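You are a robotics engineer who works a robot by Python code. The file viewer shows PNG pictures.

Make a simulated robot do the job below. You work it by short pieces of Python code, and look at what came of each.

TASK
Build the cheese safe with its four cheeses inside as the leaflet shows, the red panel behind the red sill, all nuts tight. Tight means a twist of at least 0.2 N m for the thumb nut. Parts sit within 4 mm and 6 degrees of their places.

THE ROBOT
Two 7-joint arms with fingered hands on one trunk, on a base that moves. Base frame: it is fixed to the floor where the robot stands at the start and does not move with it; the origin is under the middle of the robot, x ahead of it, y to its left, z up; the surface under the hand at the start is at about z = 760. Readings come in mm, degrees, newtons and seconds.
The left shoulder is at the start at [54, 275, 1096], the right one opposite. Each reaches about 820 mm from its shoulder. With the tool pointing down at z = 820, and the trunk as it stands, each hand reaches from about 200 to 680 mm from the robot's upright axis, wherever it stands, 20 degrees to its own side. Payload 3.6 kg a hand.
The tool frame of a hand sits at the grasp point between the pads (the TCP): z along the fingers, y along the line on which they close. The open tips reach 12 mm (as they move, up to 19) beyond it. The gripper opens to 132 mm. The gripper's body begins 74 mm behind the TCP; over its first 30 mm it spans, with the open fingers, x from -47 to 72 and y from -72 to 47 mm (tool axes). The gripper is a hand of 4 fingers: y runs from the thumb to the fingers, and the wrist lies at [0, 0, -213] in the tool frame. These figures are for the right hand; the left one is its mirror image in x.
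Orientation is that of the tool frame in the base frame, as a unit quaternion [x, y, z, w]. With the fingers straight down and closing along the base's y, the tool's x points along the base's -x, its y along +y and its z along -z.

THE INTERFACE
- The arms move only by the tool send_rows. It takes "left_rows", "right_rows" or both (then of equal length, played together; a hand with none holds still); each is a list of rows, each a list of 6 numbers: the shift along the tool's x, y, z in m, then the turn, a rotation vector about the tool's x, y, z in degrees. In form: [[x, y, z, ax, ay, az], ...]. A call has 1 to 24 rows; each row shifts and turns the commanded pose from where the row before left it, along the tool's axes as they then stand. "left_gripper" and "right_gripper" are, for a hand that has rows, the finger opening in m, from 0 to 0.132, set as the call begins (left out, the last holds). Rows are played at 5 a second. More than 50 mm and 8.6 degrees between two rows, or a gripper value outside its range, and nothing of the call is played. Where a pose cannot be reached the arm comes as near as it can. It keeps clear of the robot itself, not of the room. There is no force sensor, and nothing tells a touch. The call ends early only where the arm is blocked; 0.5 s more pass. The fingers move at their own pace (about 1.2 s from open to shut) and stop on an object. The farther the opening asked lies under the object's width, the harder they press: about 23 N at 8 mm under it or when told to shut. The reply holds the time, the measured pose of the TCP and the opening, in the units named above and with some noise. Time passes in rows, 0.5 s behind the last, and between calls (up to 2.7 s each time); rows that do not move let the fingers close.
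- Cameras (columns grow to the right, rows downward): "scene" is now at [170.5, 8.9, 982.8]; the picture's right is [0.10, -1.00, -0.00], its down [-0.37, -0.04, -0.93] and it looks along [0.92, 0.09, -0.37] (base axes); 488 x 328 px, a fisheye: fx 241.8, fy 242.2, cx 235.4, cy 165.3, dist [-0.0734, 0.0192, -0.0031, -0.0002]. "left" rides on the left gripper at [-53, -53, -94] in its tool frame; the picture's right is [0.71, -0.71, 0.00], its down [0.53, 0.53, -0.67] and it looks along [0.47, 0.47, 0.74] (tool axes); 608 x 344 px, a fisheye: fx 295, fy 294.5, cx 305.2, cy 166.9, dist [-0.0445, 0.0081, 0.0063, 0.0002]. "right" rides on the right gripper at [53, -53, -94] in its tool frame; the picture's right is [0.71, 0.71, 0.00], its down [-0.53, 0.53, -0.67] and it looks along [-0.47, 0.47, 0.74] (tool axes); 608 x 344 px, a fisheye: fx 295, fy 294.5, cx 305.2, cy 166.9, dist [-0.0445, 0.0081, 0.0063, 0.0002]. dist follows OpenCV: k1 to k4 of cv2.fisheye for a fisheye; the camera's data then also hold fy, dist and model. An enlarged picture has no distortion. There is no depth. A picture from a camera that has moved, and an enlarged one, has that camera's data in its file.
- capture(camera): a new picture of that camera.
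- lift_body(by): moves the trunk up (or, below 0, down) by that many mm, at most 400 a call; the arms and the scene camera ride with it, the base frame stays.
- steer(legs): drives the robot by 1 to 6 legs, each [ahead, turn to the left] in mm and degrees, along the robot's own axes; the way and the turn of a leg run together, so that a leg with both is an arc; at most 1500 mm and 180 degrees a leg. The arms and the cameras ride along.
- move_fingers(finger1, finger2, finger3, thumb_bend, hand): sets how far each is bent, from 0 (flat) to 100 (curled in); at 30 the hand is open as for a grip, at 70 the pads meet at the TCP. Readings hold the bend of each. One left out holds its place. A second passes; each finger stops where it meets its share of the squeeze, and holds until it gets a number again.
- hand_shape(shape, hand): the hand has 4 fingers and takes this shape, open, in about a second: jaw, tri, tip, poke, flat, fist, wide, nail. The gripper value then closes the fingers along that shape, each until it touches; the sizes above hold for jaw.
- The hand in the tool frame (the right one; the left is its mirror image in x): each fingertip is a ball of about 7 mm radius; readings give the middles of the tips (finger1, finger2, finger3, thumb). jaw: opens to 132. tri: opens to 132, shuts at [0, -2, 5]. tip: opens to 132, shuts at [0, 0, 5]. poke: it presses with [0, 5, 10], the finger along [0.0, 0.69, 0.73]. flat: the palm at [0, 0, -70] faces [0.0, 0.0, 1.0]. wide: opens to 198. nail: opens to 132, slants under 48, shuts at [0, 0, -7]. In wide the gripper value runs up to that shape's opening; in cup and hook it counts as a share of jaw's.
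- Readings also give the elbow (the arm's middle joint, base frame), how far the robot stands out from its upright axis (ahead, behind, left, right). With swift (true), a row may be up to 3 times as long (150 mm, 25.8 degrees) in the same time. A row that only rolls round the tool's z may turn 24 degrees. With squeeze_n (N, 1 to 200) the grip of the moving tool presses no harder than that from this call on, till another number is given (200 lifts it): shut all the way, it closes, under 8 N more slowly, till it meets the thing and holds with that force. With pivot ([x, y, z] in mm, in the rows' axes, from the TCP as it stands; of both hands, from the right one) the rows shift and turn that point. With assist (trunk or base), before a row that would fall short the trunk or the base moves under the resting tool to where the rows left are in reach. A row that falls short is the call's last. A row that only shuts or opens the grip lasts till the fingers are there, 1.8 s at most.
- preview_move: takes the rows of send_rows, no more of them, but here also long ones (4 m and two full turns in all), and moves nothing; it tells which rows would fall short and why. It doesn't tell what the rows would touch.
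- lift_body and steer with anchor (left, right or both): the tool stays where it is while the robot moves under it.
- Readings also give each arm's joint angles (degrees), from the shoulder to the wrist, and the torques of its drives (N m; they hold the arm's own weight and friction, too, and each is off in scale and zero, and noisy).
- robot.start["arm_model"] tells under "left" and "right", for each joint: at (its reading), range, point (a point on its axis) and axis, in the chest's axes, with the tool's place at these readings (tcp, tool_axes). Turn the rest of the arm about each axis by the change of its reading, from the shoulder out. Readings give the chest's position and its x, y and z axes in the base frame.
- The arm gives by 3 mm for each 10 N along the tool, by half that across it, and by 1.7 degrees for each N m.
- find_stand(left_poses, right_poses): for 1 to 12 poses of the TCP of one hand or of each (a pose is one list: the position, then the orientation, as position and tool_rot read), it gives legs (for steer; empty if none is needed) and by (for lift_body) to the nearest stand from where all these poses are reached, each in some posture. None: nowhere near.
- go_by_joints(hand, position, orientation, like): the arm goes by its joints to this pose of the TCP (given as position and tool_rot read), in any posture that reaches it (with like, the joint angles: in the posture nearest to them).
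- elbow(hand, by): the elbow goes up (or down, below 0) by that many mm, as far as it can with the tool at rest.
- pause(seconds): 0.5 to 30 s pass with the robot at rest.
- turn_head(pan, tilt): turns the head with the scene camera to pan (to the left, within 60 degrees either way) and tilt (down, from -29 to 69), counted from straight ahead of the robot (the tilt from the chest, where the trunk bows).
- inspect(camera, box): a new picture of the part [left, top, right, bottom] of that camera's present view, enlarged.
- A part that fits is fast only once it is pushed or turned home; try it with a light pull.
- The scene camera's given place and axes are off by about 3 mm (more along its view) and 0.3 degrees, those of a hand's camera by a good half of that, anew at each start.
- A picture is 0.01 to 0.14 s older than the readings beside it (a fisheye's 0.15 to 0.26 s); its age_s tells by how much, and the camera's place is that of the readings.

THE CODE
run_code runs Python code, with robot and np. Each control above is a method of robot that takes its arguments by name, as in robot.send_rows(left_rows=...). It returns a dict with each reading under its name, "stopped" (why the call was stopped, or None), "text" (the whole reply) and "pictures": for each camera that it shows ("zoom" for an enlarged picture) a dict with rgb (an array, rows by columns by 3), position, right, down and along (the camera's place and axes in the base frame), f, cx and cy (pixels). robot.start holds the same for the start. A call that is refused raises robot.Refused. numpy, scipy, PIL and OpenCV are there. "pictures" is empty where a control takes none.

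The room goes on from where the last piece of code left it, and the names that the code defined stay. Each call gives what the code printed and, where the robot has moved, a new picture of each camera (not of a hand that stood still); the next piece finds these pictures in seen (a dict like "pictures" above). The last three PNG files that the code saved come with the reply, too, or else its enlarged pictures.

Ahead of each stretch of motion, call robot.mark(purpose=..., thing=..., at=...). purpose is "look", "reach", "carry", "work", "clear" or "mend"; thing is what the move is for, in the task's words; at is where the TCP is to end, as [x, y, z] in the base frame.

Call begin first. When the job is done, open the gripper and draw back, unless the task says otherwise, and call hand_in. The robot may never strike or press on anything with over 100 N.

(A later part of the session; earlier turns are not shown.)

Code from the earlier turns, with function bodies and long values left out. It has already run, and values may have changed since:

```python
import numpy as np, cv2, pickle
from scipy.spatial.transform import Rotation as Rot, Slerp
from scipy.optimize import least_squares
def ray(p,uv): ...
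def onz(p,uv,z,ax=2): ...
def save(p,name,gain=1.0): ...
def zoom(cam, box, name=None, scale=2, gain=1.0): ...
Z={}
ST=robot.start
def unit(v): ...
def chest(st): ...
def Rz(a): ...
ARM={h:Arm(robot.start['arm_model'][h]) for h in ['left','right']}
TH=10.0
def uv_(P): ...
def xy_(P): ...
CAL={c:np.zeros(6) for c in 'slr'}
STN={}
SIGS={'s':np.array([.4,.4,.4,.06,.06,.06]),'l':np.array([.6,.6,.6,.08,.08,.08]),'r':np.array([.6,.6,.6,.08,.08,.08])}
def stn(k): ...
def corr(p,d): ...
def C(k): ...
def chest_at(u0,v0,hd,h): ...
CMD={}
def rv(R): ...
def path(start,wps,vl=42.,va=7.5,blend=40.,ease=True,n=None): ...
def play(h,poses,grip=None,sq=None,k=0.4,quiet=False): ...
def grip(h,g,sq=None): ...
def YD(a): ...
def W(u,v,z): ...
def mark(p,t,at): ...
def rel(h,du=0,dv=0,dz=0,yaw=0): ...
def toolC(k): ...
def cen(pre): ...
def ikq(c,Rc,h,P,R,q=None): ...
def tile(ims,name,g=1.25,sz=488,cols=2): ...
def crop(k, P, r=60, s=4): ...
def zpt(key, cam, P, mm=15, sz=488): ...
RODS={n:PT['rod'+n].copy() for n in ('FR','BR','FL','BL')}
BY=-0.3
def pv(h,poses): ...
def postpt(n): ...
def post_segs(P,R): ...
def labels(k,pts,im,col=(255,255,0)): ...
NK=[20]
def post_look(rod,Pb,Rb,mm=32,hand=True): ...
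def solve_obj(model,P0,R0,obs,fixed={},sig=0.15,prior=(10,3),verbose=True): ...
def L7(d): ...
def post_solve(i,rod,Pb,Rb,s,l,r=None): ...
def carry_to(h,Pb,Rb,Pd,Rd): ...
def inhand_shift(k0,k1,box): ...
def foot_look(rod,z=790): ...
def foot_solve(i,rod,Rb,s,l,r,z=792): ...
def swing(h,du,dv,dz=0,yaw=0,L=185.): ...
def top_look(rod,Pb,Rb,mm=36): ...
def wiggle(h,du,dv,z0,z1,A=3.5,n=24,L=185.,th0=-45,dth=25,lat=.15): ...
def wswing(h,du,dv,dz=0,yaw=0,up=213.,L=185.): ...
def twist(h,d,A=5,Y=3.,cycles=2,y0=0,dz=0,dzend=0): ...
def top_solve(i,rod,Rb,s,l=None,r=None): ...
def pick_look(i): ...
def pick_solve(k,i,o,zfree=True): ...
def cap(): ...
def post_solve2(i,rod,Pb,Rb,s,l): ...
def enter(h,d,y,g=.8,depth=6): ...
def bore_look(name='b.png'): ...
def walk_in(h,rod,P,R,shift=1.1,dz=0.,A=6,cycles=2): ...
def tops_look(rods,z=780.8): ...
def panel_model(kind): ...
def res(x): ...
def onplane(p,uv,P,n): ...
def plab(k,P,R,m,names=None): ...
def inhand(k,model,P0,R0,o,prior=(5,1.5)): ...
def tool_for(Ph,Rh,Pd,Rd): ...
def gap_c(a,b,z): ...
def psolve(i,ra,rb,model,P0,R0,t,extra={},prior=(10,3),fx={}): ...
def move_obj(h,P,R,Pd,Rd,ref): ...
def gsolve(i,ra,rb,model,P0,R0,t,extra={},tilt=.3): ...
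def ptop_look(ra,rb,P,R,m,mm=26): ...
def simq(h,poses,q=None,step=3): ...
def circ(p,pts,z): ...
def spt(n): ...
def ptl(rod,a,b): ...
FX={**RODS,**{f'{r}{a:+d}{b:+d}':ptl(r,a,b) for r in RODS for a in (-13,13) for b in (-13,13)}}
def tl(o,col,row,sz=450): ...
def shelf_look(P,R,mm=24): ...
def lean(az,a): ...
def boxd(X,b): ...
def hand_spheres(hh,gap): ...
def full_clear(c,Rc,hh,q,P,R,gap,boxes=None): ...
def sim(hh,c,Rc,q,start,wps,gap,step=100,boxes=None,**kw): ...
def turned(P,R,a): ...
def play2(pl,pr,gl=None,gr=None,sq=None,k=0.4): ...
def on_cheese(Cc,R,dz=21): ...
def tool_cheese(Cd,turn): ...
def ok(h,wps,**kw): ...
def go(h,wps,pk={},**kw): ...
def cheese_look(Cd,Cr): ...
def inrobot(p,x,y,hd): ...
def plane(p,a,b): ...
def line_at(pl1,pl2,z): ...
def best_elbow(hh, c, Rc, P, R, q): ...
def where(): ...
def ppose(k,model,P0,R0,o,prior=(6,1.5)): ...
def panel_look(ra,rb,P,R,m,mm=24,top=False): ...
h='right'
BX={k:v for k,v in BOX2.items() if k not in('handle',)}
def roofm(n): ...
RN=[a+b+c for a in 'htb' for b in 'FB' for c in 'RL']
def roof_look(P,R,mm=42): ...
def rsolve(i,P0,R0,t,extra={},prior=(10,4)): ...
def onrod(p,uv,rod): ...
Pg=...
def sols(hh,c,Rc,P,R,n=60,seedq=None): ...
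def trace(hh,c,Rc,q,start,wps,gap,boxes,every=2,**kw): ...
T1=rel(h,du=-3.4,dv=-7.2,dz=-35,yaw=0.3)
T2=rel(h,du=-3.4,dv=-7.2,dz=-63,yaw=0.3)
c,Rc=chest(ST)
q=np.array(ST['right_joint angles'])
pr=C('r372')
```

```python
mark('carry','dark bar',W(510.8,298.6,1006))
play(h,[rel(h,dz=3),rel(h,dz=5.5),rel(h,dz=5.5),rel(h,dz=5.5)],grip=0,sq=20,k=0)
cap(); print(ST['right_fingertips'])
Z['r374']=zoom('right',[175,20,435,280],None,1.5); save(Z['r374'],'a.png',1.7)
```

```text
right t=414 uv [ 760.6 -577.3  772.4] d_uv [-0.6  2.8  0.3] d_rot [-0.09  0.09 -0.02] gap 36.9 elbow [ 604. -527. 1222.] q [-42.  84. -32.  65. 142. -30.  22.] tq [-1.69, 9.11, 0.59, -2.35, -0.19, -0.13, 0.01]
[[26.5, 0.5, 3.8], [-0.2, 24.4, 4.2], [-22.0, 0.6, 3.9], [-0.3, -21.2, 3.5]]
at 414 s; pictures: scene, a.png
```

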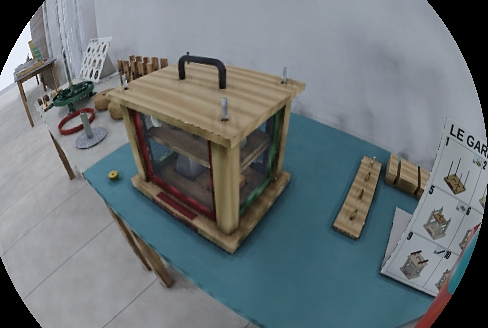

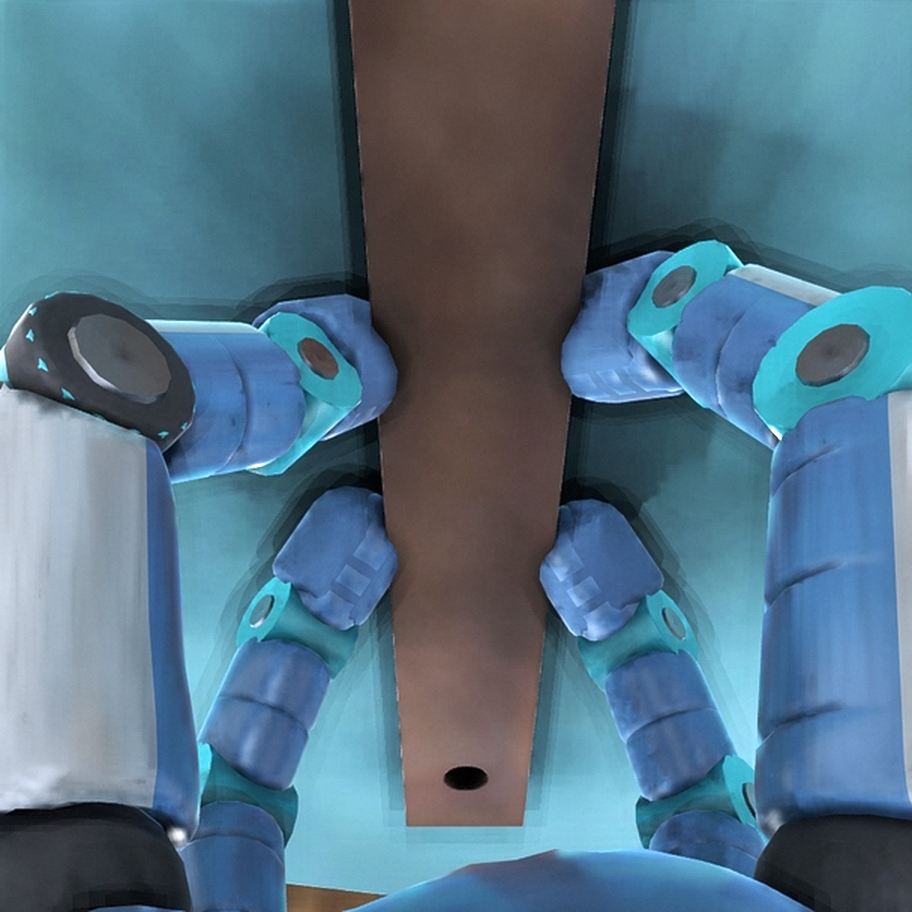

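```python
wc=[(W(766,-570,835),YD(-122.5)),(W(795,-420,865),YD(-120)),(W(805,-265,880),YD(-110)),(W(790,-50,915),YD(-85)),(W(725,70,1085),YD(-62)),(W(530,285,1085),YD(-46)),(W(510.8,298.6,1056),YD(-45.3))]
c,Rc=chest(ST); q=np.array(ST['right_joint angles'])
trace(h,c,Rc,q,CMD[h],wc,40,BX,every=3,blend=50,vl=32)
print(ok(h,wc,blend=50,vl=42))
play(h,[rel(h,dz=5),rel(h,dz=14),rel(h,dz=28)],k=0)
cap(); print(ST['right_fingertips'])
Z['r375']=zoom('right',[175,20,435,280],None,1.5); save(Z['r375'],'a.png',1.7)
```

```text
0 [ 763 -577  789] e0 [-47  88 -29  69 145 -29  21] [ 607 -528 1245] {'fore': (29, 'leaf13')}
3 [ 775 -524  844] e0 [-61 103 -19  82 156 -25  22] [ 632 -488 1310] {}
6 [ 792 -432  862] e0 [-53 110 -20  90 140 -25  45] [ 649 -450 1330] {}
9 [ 800 -338  873] e0 [-34 103 -16  94 106 -41  73] [ 649 -464 1302] {}
12 [ 803 -244  884] e0 [ -8  91 -21  95  89 -61  80] [ 661 -453 1242] {}
15 [ 797 -150  899] e0 [ 13  81 -27  93  80 -75  77] [ 679 -403 1193] {}
18 [788 -61 920] e0 [ 30  71 -33  87  75 -85  71] [ 690 -331 1167] {}
21 [764  -1 984] e0 [ 42  67 -35  87  76 -95  68] [ 696 -282 1182] {}
24 [ 735   51 1057] e0 [  55   62  -37   85   78 -105   63] [ 695 -228 1207] {}
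27 [ 685  115 1085] e0 [  65   52  -40   79   76 -108   63] [ 676 -162 1218] {}
30 [ 621  185 1085] e0 [  73   39  -45   70   73 -107   62] [ 636  -93 1223] {}
33 [ 555  258 1085] e0 [  82   24  -49   50   71 -104   56] [ 566  -25 1244] {'hand': (37, 'rhandle')}
36 [ 511  299 1056] e0 [ 88  11 -51  29  69 -96  48] [ 497   10 1251] {'hand': (36, 'rhandle')}
True
right t=415 uv [ 762.5 -579.   799.3] d_uv [ 1.3  1.2 -0.8] d_rot [ 0.06  0.03 -0.18] gap 36.9 elbow [ 606. -528. 1251.] q [-49.  89. -27.  70. 146. -30.  20.] tq [-1.62, 7.85, 0.43, -2.49, -0.25, 0.03, 0.03]
[[26.5, 0.5, 3.8], [-0.2, 24.4, 4.2], [-22.0, 0.6, 3.9], [-0.3, -21.2, 3.5]]
at 415 s; pictures: scene, right, a.png
```

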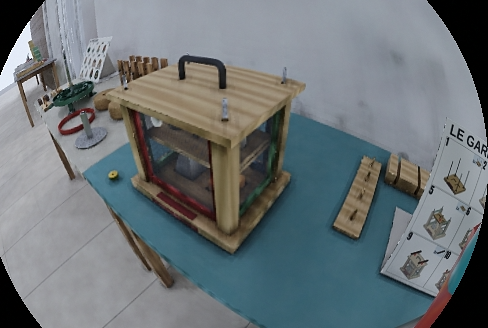

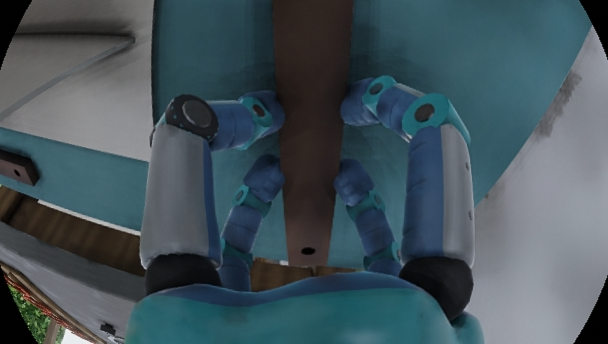

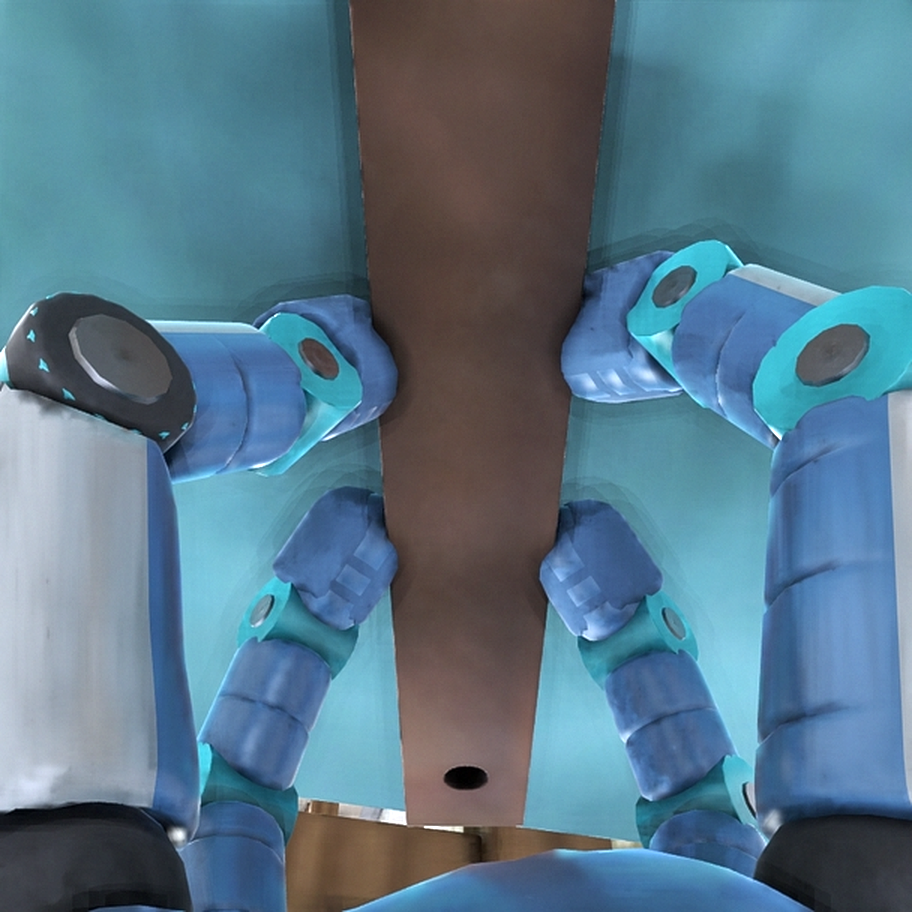

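```python
go(h,wc[:3],blend=50,vl=32)
c,Rc=chest(ST); q=np.array(ST['right_joint angles'])
trace(h,c,Rc,q,CMD[h],wc[3:],40,BX,every=3,blend=50,vl=32)
cl=[]
for P_,R_ in path(CMD[h],wc[3:],blend=50,vl=32):
    q,e=ARM[h].ik(Rc.T@(P_+[0,0,4]-c),Rc.T@R_,q,40,0); p_,Rr_,pts,axs=ARM[h].fk(q,True); pts=c+pts@Rc.T
    X=np.array([uv_(x) for x in np.r_[np.linspace(pts[3],pts[5],12),np.linspace(pts[1],pts[3],8)]]); cl.append(boxd(X,BX['leaf13']).min()-55)
print('least clearance to the leaflet',min(cl))
```

```text
right t=418 uv [ 805.3 -264.3  881.1] d_uv [0.3 0.7 1.1] d_rot [-0.14 -0.21 -0.07] gap 36.6 elbow [ 659. -455. 1258.] q [-11.  94. -23.  94.  92. -56.  80.] tq [3.38, 10.18, 2.91, 0.18, -0.12, 0.11, -0.04]
0 [ 804 -247  883] e0 [ -7  93 -24  95  91 -59  80] [ 662 -451 1250] {}
3 [ 797 -153  898] e0 [ 13  82 -29  93  81 -74  78] [ 679 -404 1199] {}
6 [789 -63 919] e0 [ 30  71 -34  87  76 -84  72] [ 691 -333 1171] {}
9 [764  -3 982] e0 [ 43  67 -36  87  77 -94  68] [ 697 -284 1184] {}
12 [ 736   50 1056] e0 [  56   63  -38   85   78 -104   64] [ 696 -230 1209] {}
15 [ 686  114 1085] e0 [  65   53  -41   80   77 -108   63] [ 677 -164 1220] {}
18 [ 621  184 1085] e0 [  73   40  -46   70   74 -107   63] [ 637  -94 1225] {}
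21 [ 555  258 1085] e0 [  82   24  -50   51   71 -103   56] [ 567  -26 1245] {'hand': (37, 'rhandle')}
24 [ 511  299 1056] e0 [ 88  11 -52  30  69 -96  48] [ 498   10 1251] {'hand': (36, 'rhandle')}
least clearance to the leaflet 93.4361150857753
at 418 s; pictures: scene, right
```

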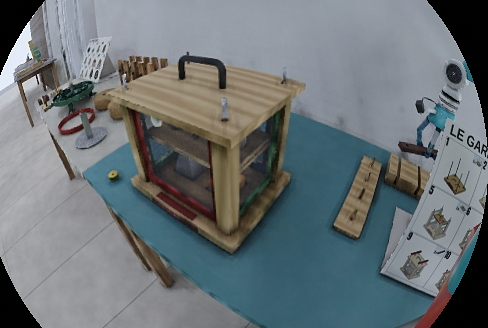

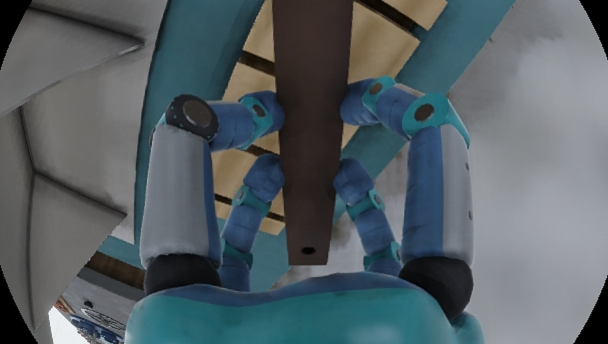

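```python
go(h,wc[3:],blend=50,vl=36)
cap()
def barm(n):
    su={'F':-1,'B':1}[n[1]]
    if n[0]=='h': return np.array([su*79.9,0,0.])
    sv={'R':-1,'L':1}[n[2]]
    return np.array([su*100.,sv*13.,0. if n[0]=='t' else -12.])
def bar_look(P,R,side,mm=30):
    NK[0]+=1; i=NK[0]; ims=[]
    RP=np.r_[np.mean([RODS[n] for n in RODS],0)[:2],993.2]; RB=Rz(TH+BY)
    for j,(cam,e) in enumerate([('scene','F'),('scene','B'),('right','B')]):
        hp=P+R@barm('h'+e); ctr=(hp+np.r_[RODS[e+side][:2],993])/2
        k=zpt(f'{cam[0]}{i}{"abc"[j]}',cam,ctr,max(mm,(hp[2]-993)*.7),640)
        lab={n:P+R@barm(n) for n in ['h'+e]+[a+e+b for a in 'tb' for b in 'RL']}; lab[e+side]=RODS[e+side]
        ims.append(labels(k,lab,Z[k]['rgb'].copy()))
    Z[f'r{i}d']=zoom('right',[175,20,435,280],None,640/608)
    ims.append(Z[f'r{i}d']['rgb'])
    tile(ims,'a.png',1.6,640,2); print('pictures',i); return i
P0=W(510.8,298.6,1052); R0=Rz(TH+BY)
i=bar_look(P0,R0,'L')
```

```text
right t=423 uv [ 508.6  299.9 1056.4] d_uv [-2.2  1.3  0.4] d_rot [-0.05 -0.1  -0.23] gap 36.0 elbow [ 498.   12. 1255.] q [ 88.  12. -56.  31.  73. -95.  49.] tq [14.24, 3.43, 1.43, 3.39, -0.23, -0.08, 0.04]
pictures 356
at 423 s; pictures: scene, right, a.png
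```

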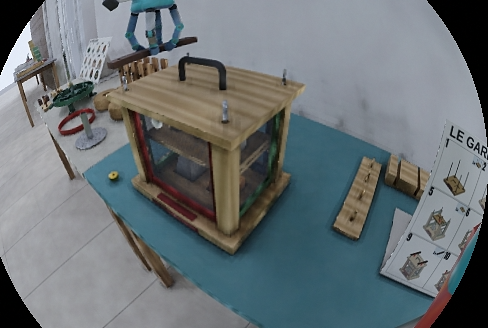

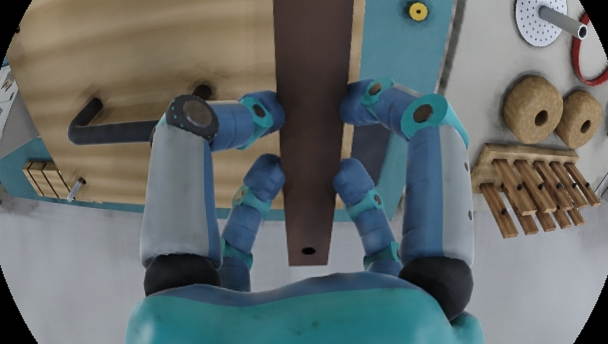

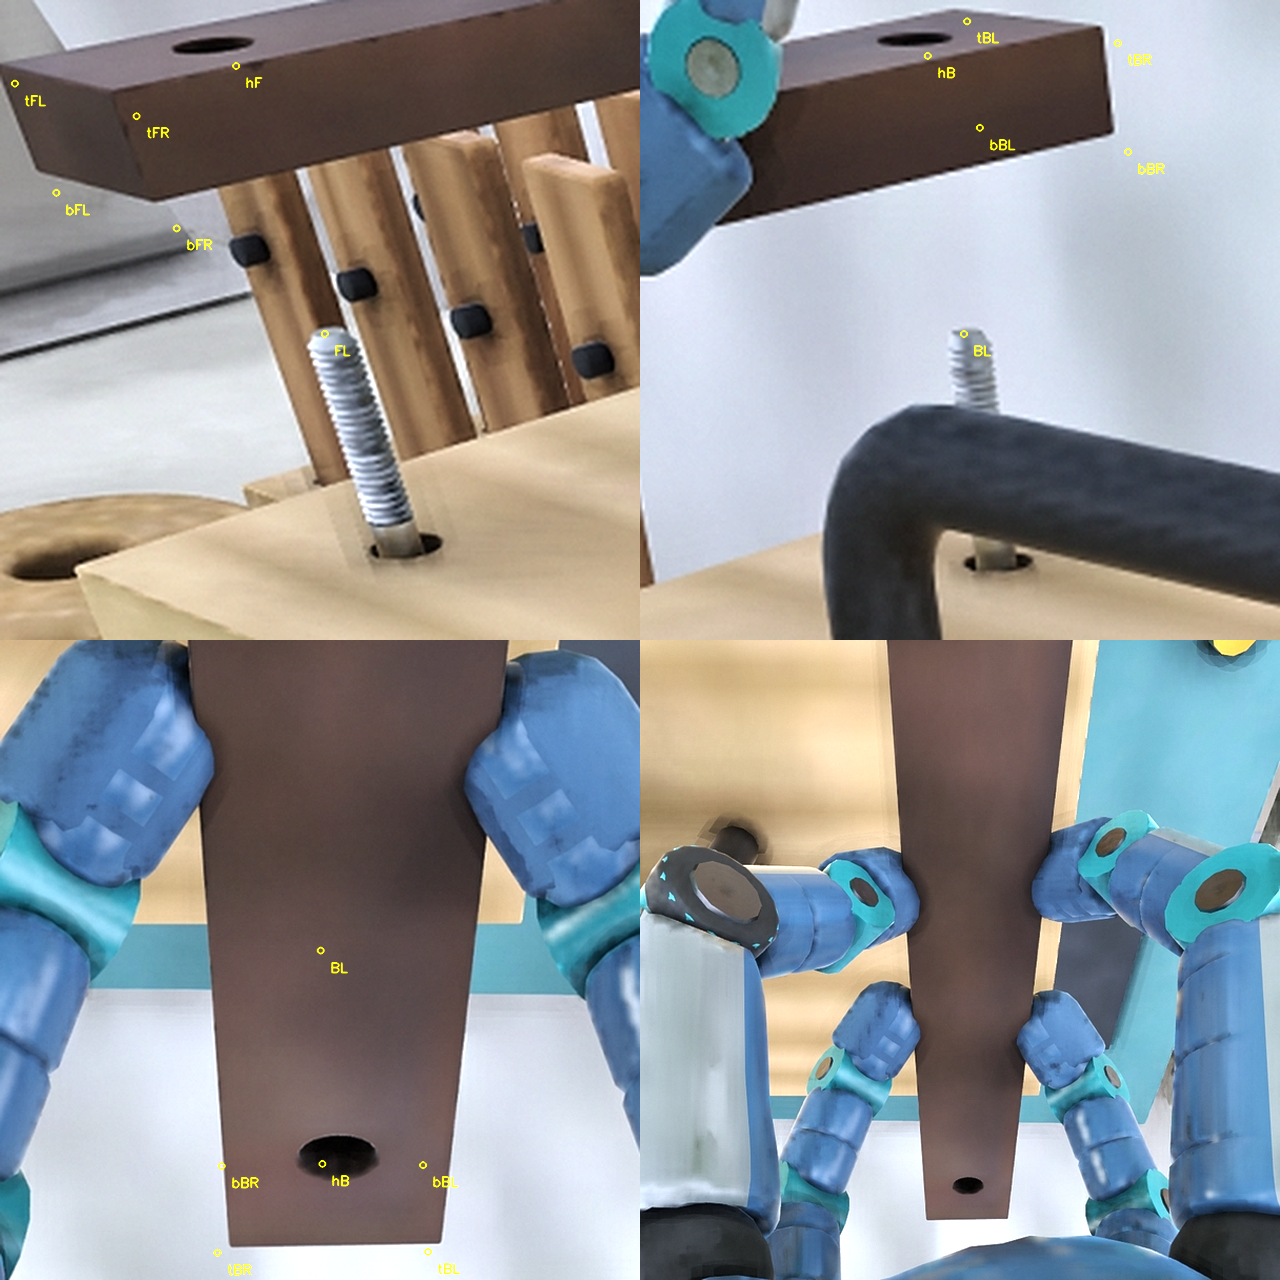

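```python
Proof,Rroof,_,_=rsolve(355,Pg+[0,0,-28],Rz(TH+BY),[{'FL':(417,42),'hFL':(495,271),'tFL':(138,297),'bFL':(175,383)},{'FR':(930,3),'hFR':(933,200),'tFR':(985,382),'bFR':(986,461)},{'BR':(1477,61),'hBR':(1439,294),'tBR':(1759,273),'bBR':(1741,365)},{'hFR':(382,975)},{'tBR':(749,1201)},{'hBL':(1597,953),'tBL':(1838,1174)}])
print(uv_(Proof))
for k,n,uv in [('s355a','tFL',(138,297)),('s355b','tFR',(345,382)),('s355c','tBR',(479,273)),('r355e','tBR',(109,561)),('r355f','tBL',(558,534)),('r355f','hBL',(317,313)),('r355d','hFR',(382,335))]:
    print(k,n,(Rroof.T@(onz(C(k),uv,(Proof+Rroof@roofm(n))[2])-Proof)).round(2))
def solve2(model,P0,R0,obs,fixed,prior=(10,3),sig=0.15):
    """obs: list of (key,name or (name,name) for a line,uv)"""
    sts=sorted({stn(o[0]) for o in obs}); si={s:i for i,s in enumerate(sts)}
    prior=np.r_[np.ones(3)*prior[0],np.ones(3)*prior[1]]
    def un(x): return P0+x[:3],Rot.from_rotvec(np.radians(x[3:6])).as_matrix()@R0
    def res(x):
        P,R=un(x); out=[]; g=lambda n: fixed[n] if n in fixed else P+R@model(n)
        for k,n,uv in obs:
            i=si[stn(k)]; p=corr(Z[k],CAL[k[0]]+x[6+6*i:12+6*i]); d=ray(p,uv)
            if isinstance(n,tuple):
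                A,B=g(n[0]),g(n[1]); out.append(np.array([unit(np.cross(B-A,d))@(A-p['position']),0,0])/sig)
            else: out.append(np.cross(g(n)-p['position'],d)/sig)
        for s,i in si.items(): out.append(x[6+6*i:12+6*i]/(SIGS[s[0]]*1.5))
        out.append(x[:6]/prior); return np.concatenate(out)
    f=least_squares(res,np.zeros(6+6*len(sts)),loss='soft_l1',f_scale=2); P,R=un(f.x)
    for s,i in si.items(): STN[s]=f.x[6+6*i:12+6*i]
    sd=np.sqrt(np.diag(np.linalg.inv(f.jac.T@f.jac)))[:6]
    print('sd',sd,'off:',[(o[0],o[1],round(np.linalg.norm(f.fun[3*a:3*a+3])*sig,2)) for a,o in enumerate(obs) if np.linalg.norm(f.fun[3*a:3*a+3])*sig>.4])
    return P,R
```

```text
sd [0.23 0.26 0.17 0.06 0.06 0.05] off>0.35mm: [('s355a', 'hFL', np.float64(0.5)), ('s355a', 'tFL', np.float64(0.54)), ('s355a', 'bFL', np.float64(0.38)), ('s355b', 'hFR', np.float64(0.35)), ('s355c', 'hBR', np.float64(0.4))]
 hole FR underside to rod tip [  1.6   1.7 -40.6]
 hole BR underside to rod tip [  1.8   1.9 -40.6]
 hole FL underside to rod tip [  1.8   1.7 -40.5]
 hole BL underside to rod tip [  1.7   1.8 -40.4]
 centre [  1.71   1.77 -40.51] rot [ 0.05  0.   -0.03]
[511.95 190.53 992.38]
s355a tFL [-110.62  138.4     0.  ]
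s355b tFR [-110.05 -140.     -0.  ]
s355c tBR [ 109.83 -139.87   -0.  ]
r355e tBR [ 109.93 -139.82   -0.  ]
r355f tBL [109.76 139.79   0.  ]
r355f hBL [ 80.23 109.93  -0.  ]
r355d hFR [ -80.02 -109.86    0.  ]
at 423 s; pictures: none, as the robot has not moved
```

```python
Proof=Proof+xy_([-0.3,-0.3,0.2])
for n in RN: FX['roof'+n]=Proof+Rroof@roofm(n)
def bsolve(i,side,P0,R0,t,extra=[]):
    obs=list(extra)
    for j,o in enumerate(t):
        for n,uv in o: obs.append((f'{"ssrr"[j]}{i}{"abcd"[j]}',n,(uv[0]-640*(j%2),uv[1]-640*(j//2))))
    P,R=solve2(barm,P0,R0,obs,FX)
    Rg=Rz(TH+BY); Pg=(RODS['F'+side]+RODS['B'+side])/2
    for e in 'FB': print(' hole',e,'underside to rod tip',uv_(P+R@(barm('h'+e)-[0,0,12])-RODS[e+side]).round(1))
    print(' centre',uv_(P-R[:,2]*12-Pg),'rot',uv_(rv(R@Rg.T)))
    return P,R,Pg,Rg
EL=('tFL','tBL'); ER=('tFR','tBR'); RL=('rooftFL','rooftBL'); RBk=('rooftBR','rooftBL'); RR_=('rooftFR','rooftBR')
P,R,Pg,Rg=bsolve(356,'L',P0,R0,[
[('hF',(213,45)),('tFR',(114,94)),('bFR',(155,202)),('bFL',(37,170)),('FL',(328,331)),('roofhFL',(406,546))],
[('hB',(915,39)),('tBR',(1102,27)),('bBR',(1114,132)),('tBL',(953,8)),('BL',(967,331)),('roofhBL',(997,563))],
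[('hB',(337,1157)),('tBR',(230,1247)),('tBL',(441,1243)),('rooftBL',(523,922)),(RBk,(170,924))],
[(ER,(887,641)),(EL,(1072,641)),(RL,(1098,641)),(RL,(1057,980)),(RBk,(790,1095))]])
Pt_=toolC('r356c')[0]; print(uv_(Pt_),uv_(P))
```

```text
sd [0.17 0.23 0.14 0.29 0.08 0.08] off: [('r356d', ('rooftFL', 'rooftBL'), np.float64(0.91))]
 hole F underside to rod tip [-0.8  2.6 21.1]
 hole B underside to rod tip [-1.   1.8 20.8]
 centre [-0.89  2.2  20.99] rot [-0.81  0.14 -0.36]
[ 508.71  300.05 1056.4 ] [ 510.    300.96 1053.89]
at 423 s; pictures: none, as the robot has not moved
```

```python
Pd=Pg+[0,0,12+3.5]
Rd=Rot.from_rotvec(np.radians(xy_([-0.4,0,0]))).as_matrix()@Rg
T=move_obj(h,P,R,Pd,Rd,Pt_); print(uv_(T[0]),uv_(T[0]-CMD[h][0]))
go(h,[T],vl=7,k=0)
cap(); i=bar_look(Pd,Rg,'L')
```

```text
[ 510.79  296.74 1038.67] [  0.86  -2.39 -17.49]
right t=425 uv [ 510.9  297.3 1039. ] d_uv [0.1 0.6 0.3] d_rot [-0.29  0.12  0.01] gap 36.0 elbow [ 505.    8. 1244.] q [ 85.  12. -56.  33.  72. -94.  50.] tq [14.07, 2.95, 1.67, 3.11, -0.18, -0.03, 0.0]
pictures 357
at 425 s; pictures: scene, right, a.png
```

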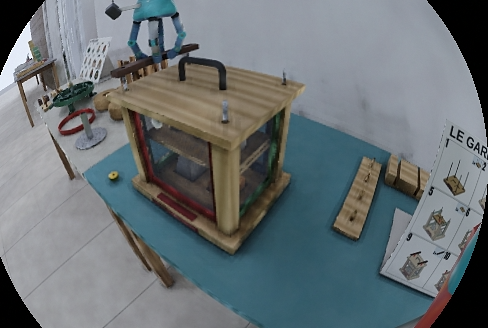

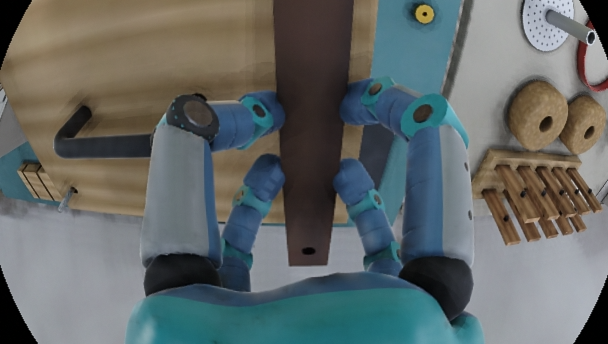

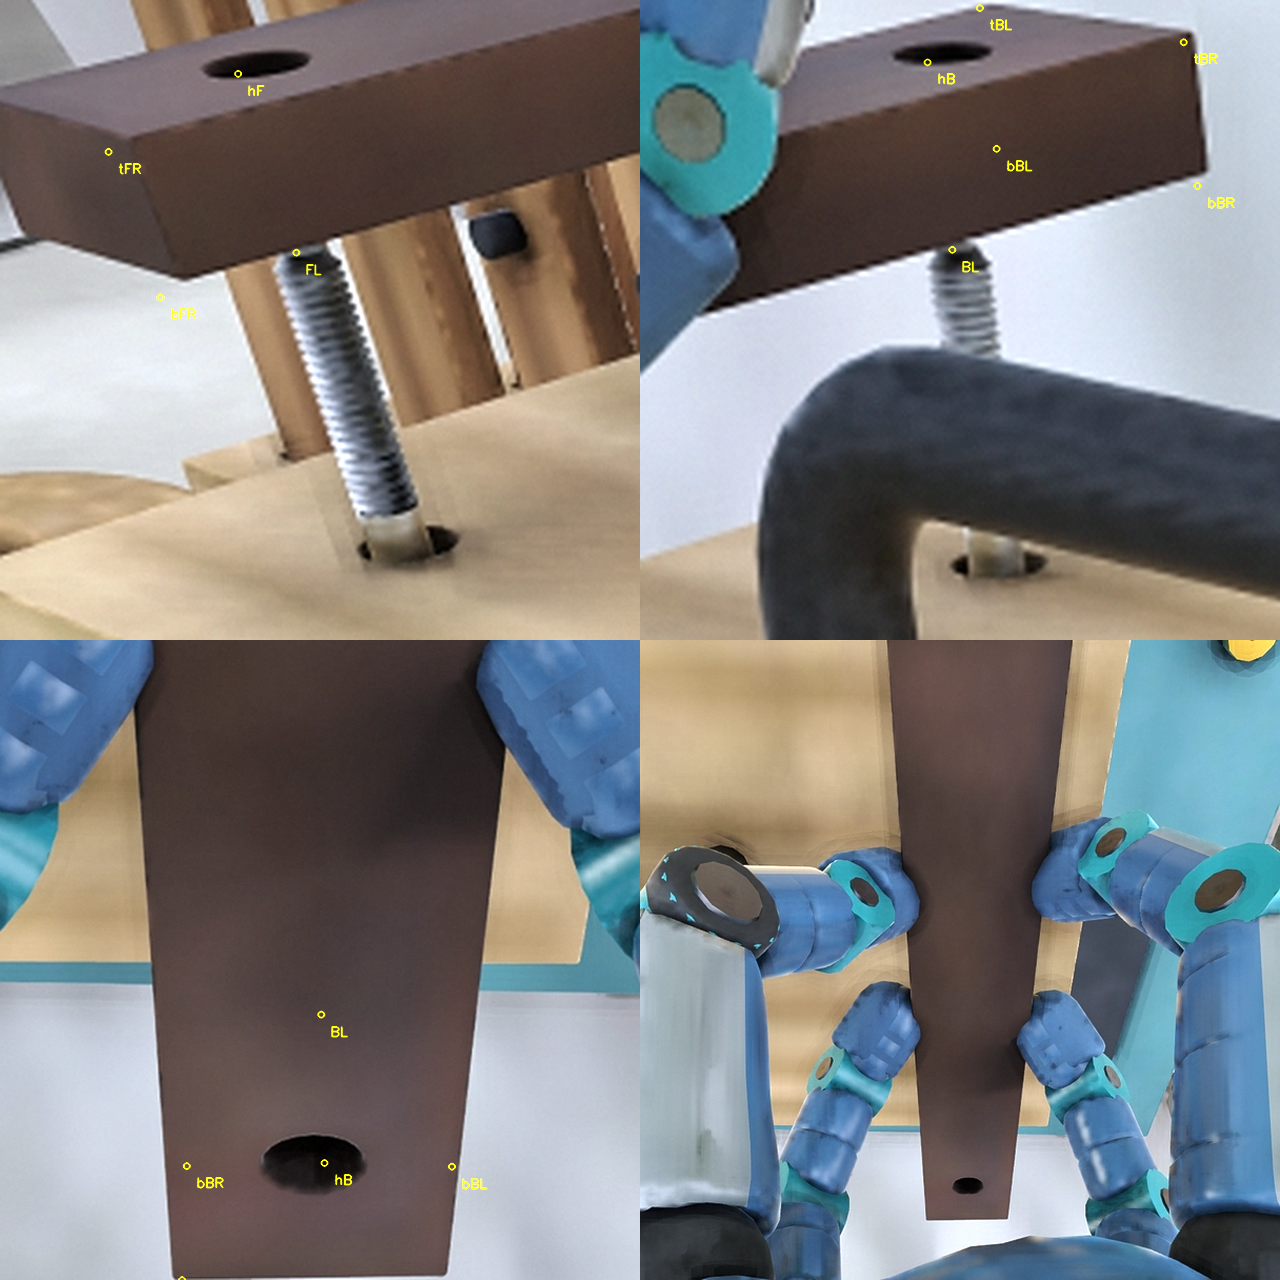

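```python
P,R,Pg,Rg=bsolve(357,'L',Pd,Rg,[
[('hF',(256,64)),('tFR',(132,138)),('bFR',(182,281)),('bFL',(25,238)),('FL',(302,250)),('roofhFL',(408,545))],
[('hB',(942,53)),('tBR',(1193,32)),('bBR',(1208,171)),('tBL',(997,3)),('BL',(958,246)),('roofhBL',(998,564))],
[('hB',(313,1163)),('tBR',(173,1279)),('tBL',(447,1274)),('rooftBL',(581,962)),(RBk,(20,962))],
[(ER,(887,641)),(EL,(1072,641)),(RL,(1129,641)),(RL,(1072,990)),(RBk,(790,1125))]])
Pt_=toolC('r357c')[0]; print(uv_(Pt_),uv_(P))
```

```text
sd [0.15 0.2  0.13 0.27 0.07 0.07] off: [('s357b', 'bBR', np.float64(0.44)), ('r357d', ('rooftFL', 'rooftBL'), np.float64(0.41))]
 hole F underside to rod tip [ 1.5 -0.5  3.9]
 hole B underside to rod tip [ 1.3 -0.1  3.9]
 centre [ 1.39 -0.31  3.9 ] rot [-1.36  0.03  0.11]
[ 511.36  297.61 1039.33] [ 512.26  298.57 1036.8 ]
at 425 s; pictures: none, as the robot has not moved
```

```python
go(h,[rel(h,du=-1.3,dv=0.3,dz=-1.5),rel(h,du=-1.3,dv=0.3,dz=-18)],vl=4,k=0,blend=0)
Pd=Pg+[0,0,12-14]
cap(); i=bar_look(Pd,Rg,'L')
```

```text
right t=427 uv [ 508.   296.6 1020.2] d_uv [-1.5 -0.5 -0.5] d_rot [-0.39  0.18  0.01] gap 36.0 elbow [ 503.    6. 1230.] q [ 84.  11. -56.  32.  71. -92.  50.] tq [14.18, 3.18, 1.68, 3.53, -0.2, -0.03, 0.0]
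pictures 358
at 427 s; pictures: scene, right, a.png
```

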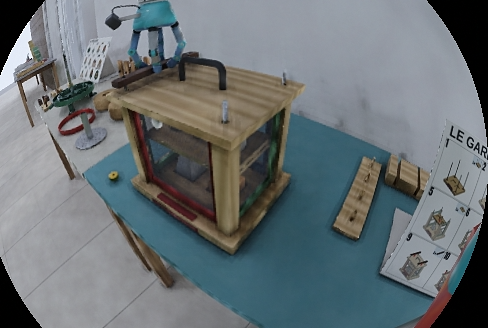

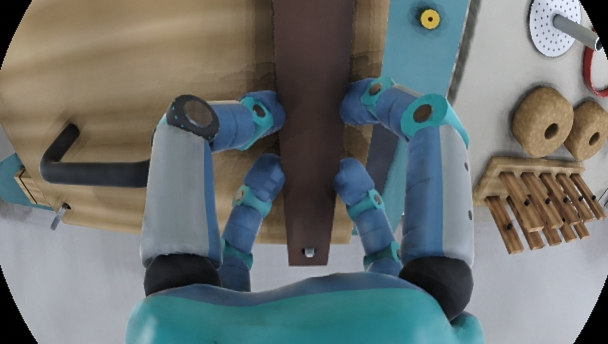

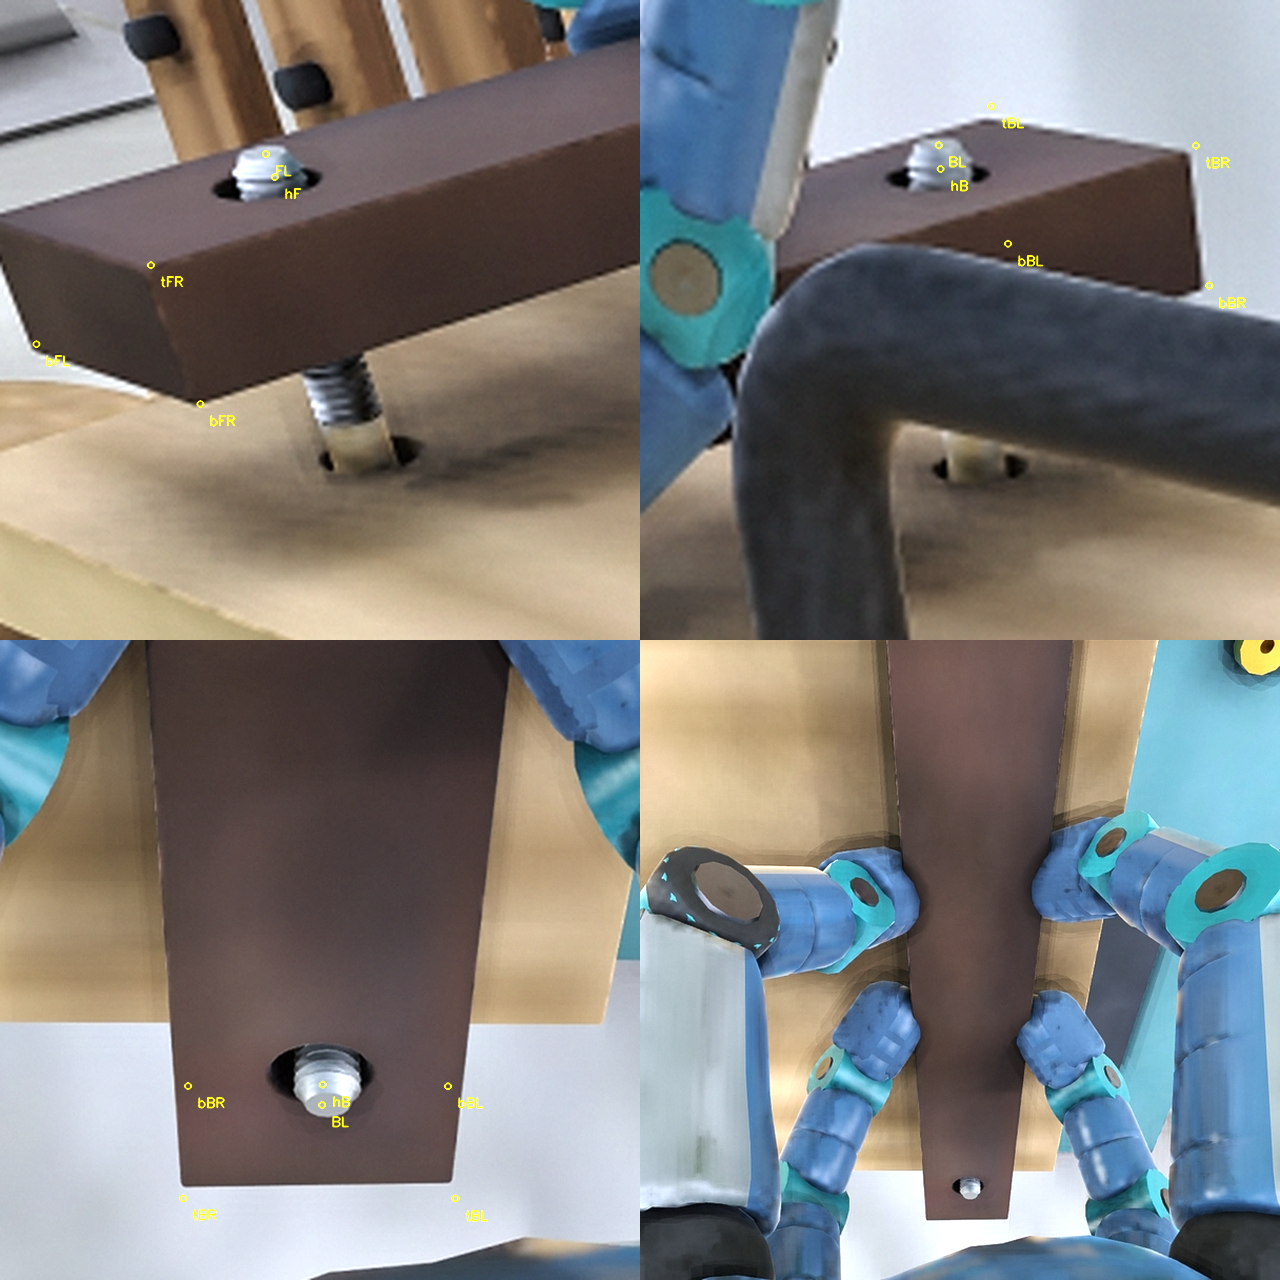

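```python
go(h,[rel(h,du=0.5,dv=0.5,dz=-13.3)],vl=5,k=0)
Pd=Pg+[0,0,12-28.3]
cap(); i=bar_look(Pd,Rg,'L')
zpt(f'r{i}n','right',W(497,447.6,768),22,640); save(Z[f'r{i}n'],'b.png',1.2)
```

```text
right t=428 uv [ 509.6  296.5 1007.2] d_uv [-0.4 -1.  -0.2] d_rot [-0.29  0.12  0.01] gap 35.9 elbow [ 502.    2. 1227.] q [ 83.  11. -56.  31.  71. -91.  49.] tq [14.21, 2.97, 1.57, 3.61, -0.18, -0.07, 0.0]
pictures 359
at 428 s; pictures: scene, right, a.png, b.png
```

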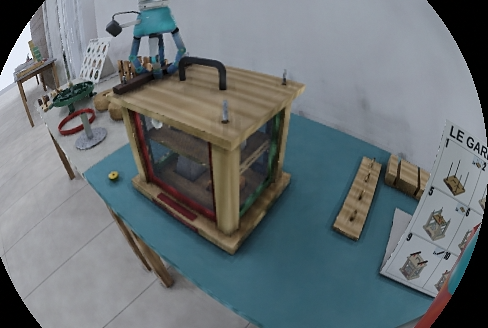

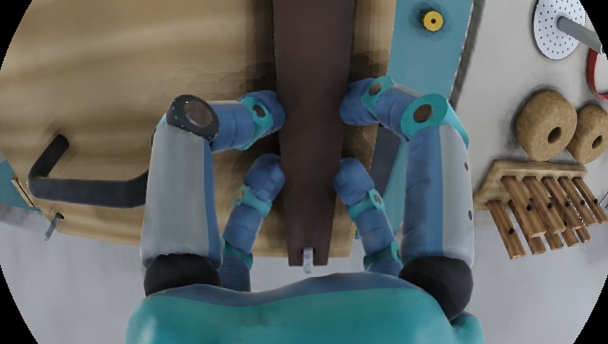

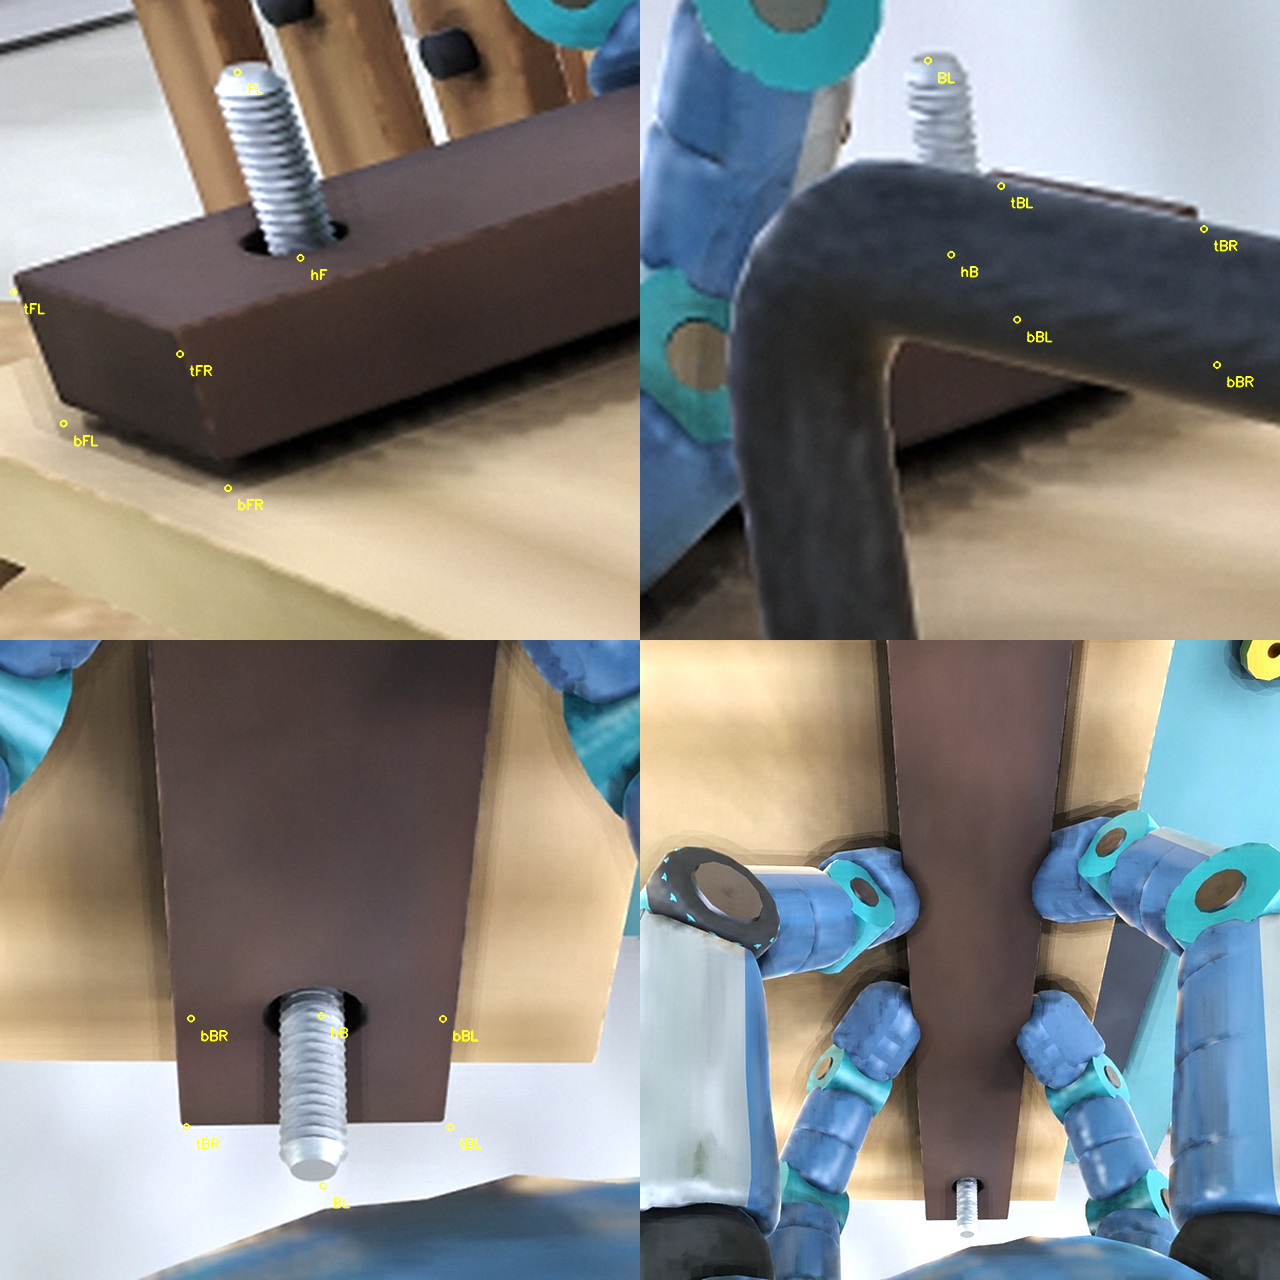

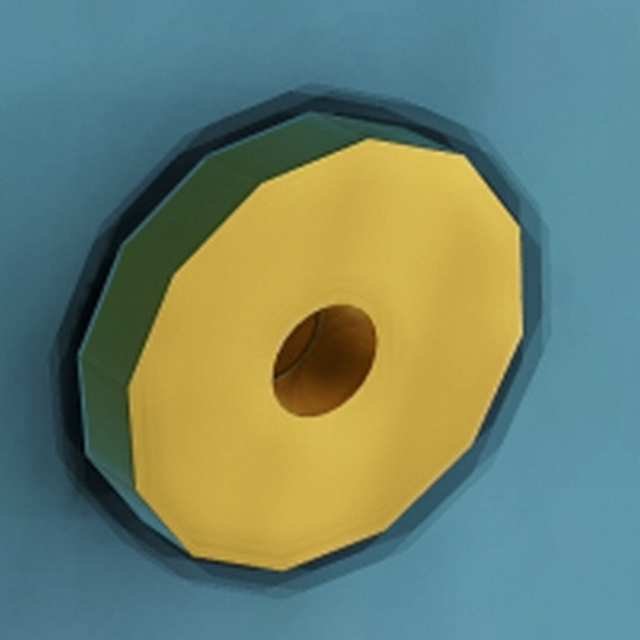

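```python
play(h,[rel(h,dz=-2.0)],k=0)
mark('clear','dark bar',W(520,280,1090))
play(h,[rel(h,dz=1.0),rel(h,dz=2)],grip=60,k=0)
print(ST['right_fingertips'])
TG={'right':[(425,-672,773),(510,79,1006),(377,-486,776),(373,-592,776),(430,79,1025),(590,78,1025)],'left':[(497,448,776),(380,400,776),(431,299,1025),(591,298,1025)]}
for u0,v0,hd,dz in [(130,-160,20,0),(140,-155,18,0),(140,-155,14,0),(140,-155,18,-30),(140,-155,22,-30),(140,-155,18,30)]:
    c_,Rc_=chest_at(u0,v0,hd,1250-1073.5+dz); out=[]
    for hh,s in (('right',-1),('left',1)):
        sh=c_+Rc_@np.array([38.5,s*276,22]); out.append([int(np.linalg.norm(W(*t)+[0,0,213]-sh)) for t in TG[hh]])
    print(u0,v0,hd,dz,out)
print(uv_(np.array(ST['left_position'])), ST['left_joint angles'])
```

```text
right t=429 uv [ 509.5  298.3 1005.6] d_uv [-0.5  0.7  0.2] d_rot [-0.24  0.22  0.01] gap 36.0 elbow [ 498.    8. 1225.] q [ 83.  10. -56.  30.  71. -90.  48.] tq [13.06, 2.82, 1.41, 3.33, -0.16, -0.15, 0.02]
right t=430 uv [ 508.3  297.8 1007.5] d_uv [-1.7  0.2  0.1] d_rot [-0.29  0.12  0.01] gap 53.0 elbow [ 500.    9. 1229.] q [ 83.  10. -56.  31.  71. -91.  48.] tq [14.56, 2.21, 1.42, 2.88, -0.19, -0.06, 0.0]
[[33.2, 0.3, 5.0], [-0.1, 33.8, 5.2], [-31.1, -0.4, 4.2], [-0.1, -31.9, 5.6]]
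130 -160 20 0 [[422, 545, 314, 355, 512, 583], [607, 504, 401, 548]]
140 -155 18 0 [[422, 544, 314, 355, 511, 582], [590, 488, 381, 527]]
140 -155 14 0 [[424, 559, 319, 357, 525, 598], [575, 476, 363, 508]]
140 -155 18 -30 [[402, 540, 286, 331, 509, 579], [574, 470, 378, 524]]
140 -155 22 -30 [[402, 524, 283, 332, 494, 562], [590, 484, 396, 543]]
140 -155 18 30 [[443, 549, 342, 380, 515, 586], [606, 508, 387, 532]]
[  45.75  216.85 1039.1 ] [44.9, 66.7, -38.0, 138.9, -94.3, 102.9, 59.7]
at 430 s; pictures: scene, right
```

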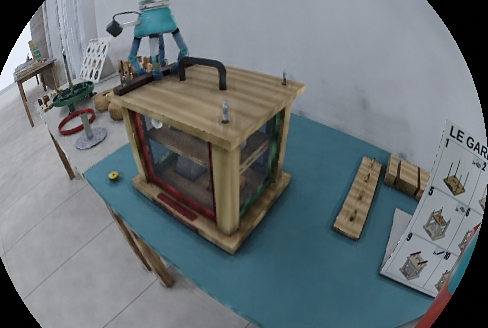

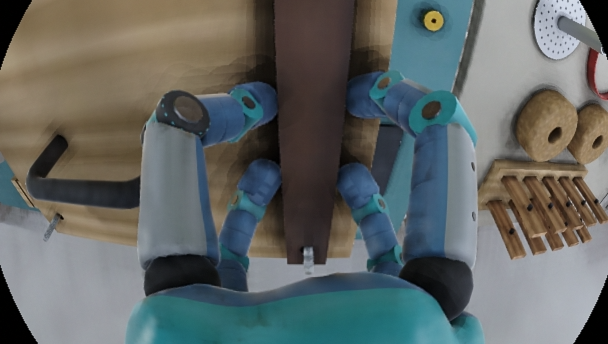

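```python
BX['barL']=([411,285,993],[611,312,1005])
q=np.array(ST['right_joint angles']); c,Rc=chest(ST)
wl=[(CMD[h][0]+[0,0,75],CMD[h][1]),(W(500,215,1095),YD(-30))]
qa=sim(h,c,Rc,q,CMD[h],wl,60,boxes=BX)
c2,Rc2=chest_at(145,-155,19,c[2]-1073.5)
def ride(P_,R_): return c2+Rc2@Rc.T@(P_-c),Rc2@Rc.T@R_
S1=ride(*wl[-1]); print('right after turn',uv_(S1[0]),'left after turn',uv_(ride(*CMD['left'])[0]))
w2=[(W(590,-330,1075),YD(-60)),(W(480,-620,980),YD(-48)),(W(425,-672,840),YD(-46.4))]
qb=trace(h,c2,Rc2,qa,S1,w2+[(W(425,-672,773),YD(-46.4))],62,BX,blend=80)
w3=[(W(425,-672,860),YD(-46.4)),(W(460,-600,1020),YD(-55)),(W(570,-330,1075),YD(-60)),(W(515,30,1070),YD(-45.3)),(W(509.6,79,1007),YD(-45.3))]
qc=trace(h,c2,Rc2,qb,(W(425,-672,773),YD(-46.4)),w3,40,BX,blend=80,every=3)
```

```text
n 5 err 0.0 end q [  78.   30.  -51.   75.   78. -106.   56.] elbow [ 595.  -48. 1237.] j7 50.0 56.0 j6 106.0 {'hand': (15, 'barL', 0)}
right after turn [ 683.57  -98.11 1092.51] left after turn [ 340.99  199.1  1039.13]
0 [ 675 -118 1091] e0 [  76   34  -50   81   78 -107   57] [ 586 -382 1229] {}
2 [ 645 -193 1085] e0 [  68   46  -46  100   82 -109   59] [ 580 -460 1214] {}
4 [ 616 -267 1080] e0 [  59   58  -41  115   87 -108   56] [ 555 -536 1211] {'hand': (41, 'leaf13')}
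6 [ 587 -340 1068] e0 [  47   72  -34  126   90 -103   49] [ 508 -611 1222] {'hand': (34, 'leaf13')}
8 [ 559 -412 1048] e0 [ 29  90 -26 133  92 -90  37] [ 437 -674 1265] {'hand': (41, 'leaf13')}
10 [ 532 -484 1025] e0 [  4 120 -23 136 100 -56  19] [ 372 -667 1399] {}
12 [ 505 -555 1001] e0 [  5 132 -46 135 104 -36  -1] [ 351 -641 1448] {}
14 [ 477 -613  964] e0 [  3 131 -60 131 102 -25 -14] [ 351 -648 1439] {}
16 [ 449 -650  900] e0 [ -4 122 -65 125  86 -17  -8] [ 365 -673 1393] {}
18 [ 426 -671  823] e0 [ -8 108 -67 115  66 -15   5] [ 364 -702 1321] {}
20 [ 425 -672  773] e0 [ -8  98 -67 107  61 -17   7] [ 359 -711 1269] {'hand': (29, 'leaf0')}
0 [ 425 -672  796] e0 [ -8 103 -67 111  63 -16   7] [ 362 -708 1293] {'hand': (44, 'leaf0')}
3 [ 436 -649  911] e0 [ -7 125 -65 127  86 -14  -5] [ 365 -664 1408] {}
6 [ 466 -584 1010] e0 [  5 142 -57 139 113 -25 -11] [ 333 -613 1483] {}
9 [ 510 -477 1045] e0 [ -5 140 -21 140 114 -38  15] [ 365 -599 1481] {}
12 [ 553 -362 1067] e0 [-31 147  21 129 123 -44  31] [ 431 -539 1478] {}
15 [ 556 -241 1074] e17 [-66 147  71 121 109 -62  51] [ 497 -528 1404] {}
18 [ 537 -117 1072] e101 [-66 147  75 125 107 -49  53] [ 497 -527 1406] {}
21 [ 518   14 1063] e201 [-66 147  76 128 104 -36  53] [ 496 -527 1406] {}
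24 [ 510   79 1007] e271 [-66 147  72 131  98 -28  56] [ 497 -528 1404] {'hand': (2, 'roof')}
at 430 s; pictures: none, as the robot has not moved
```

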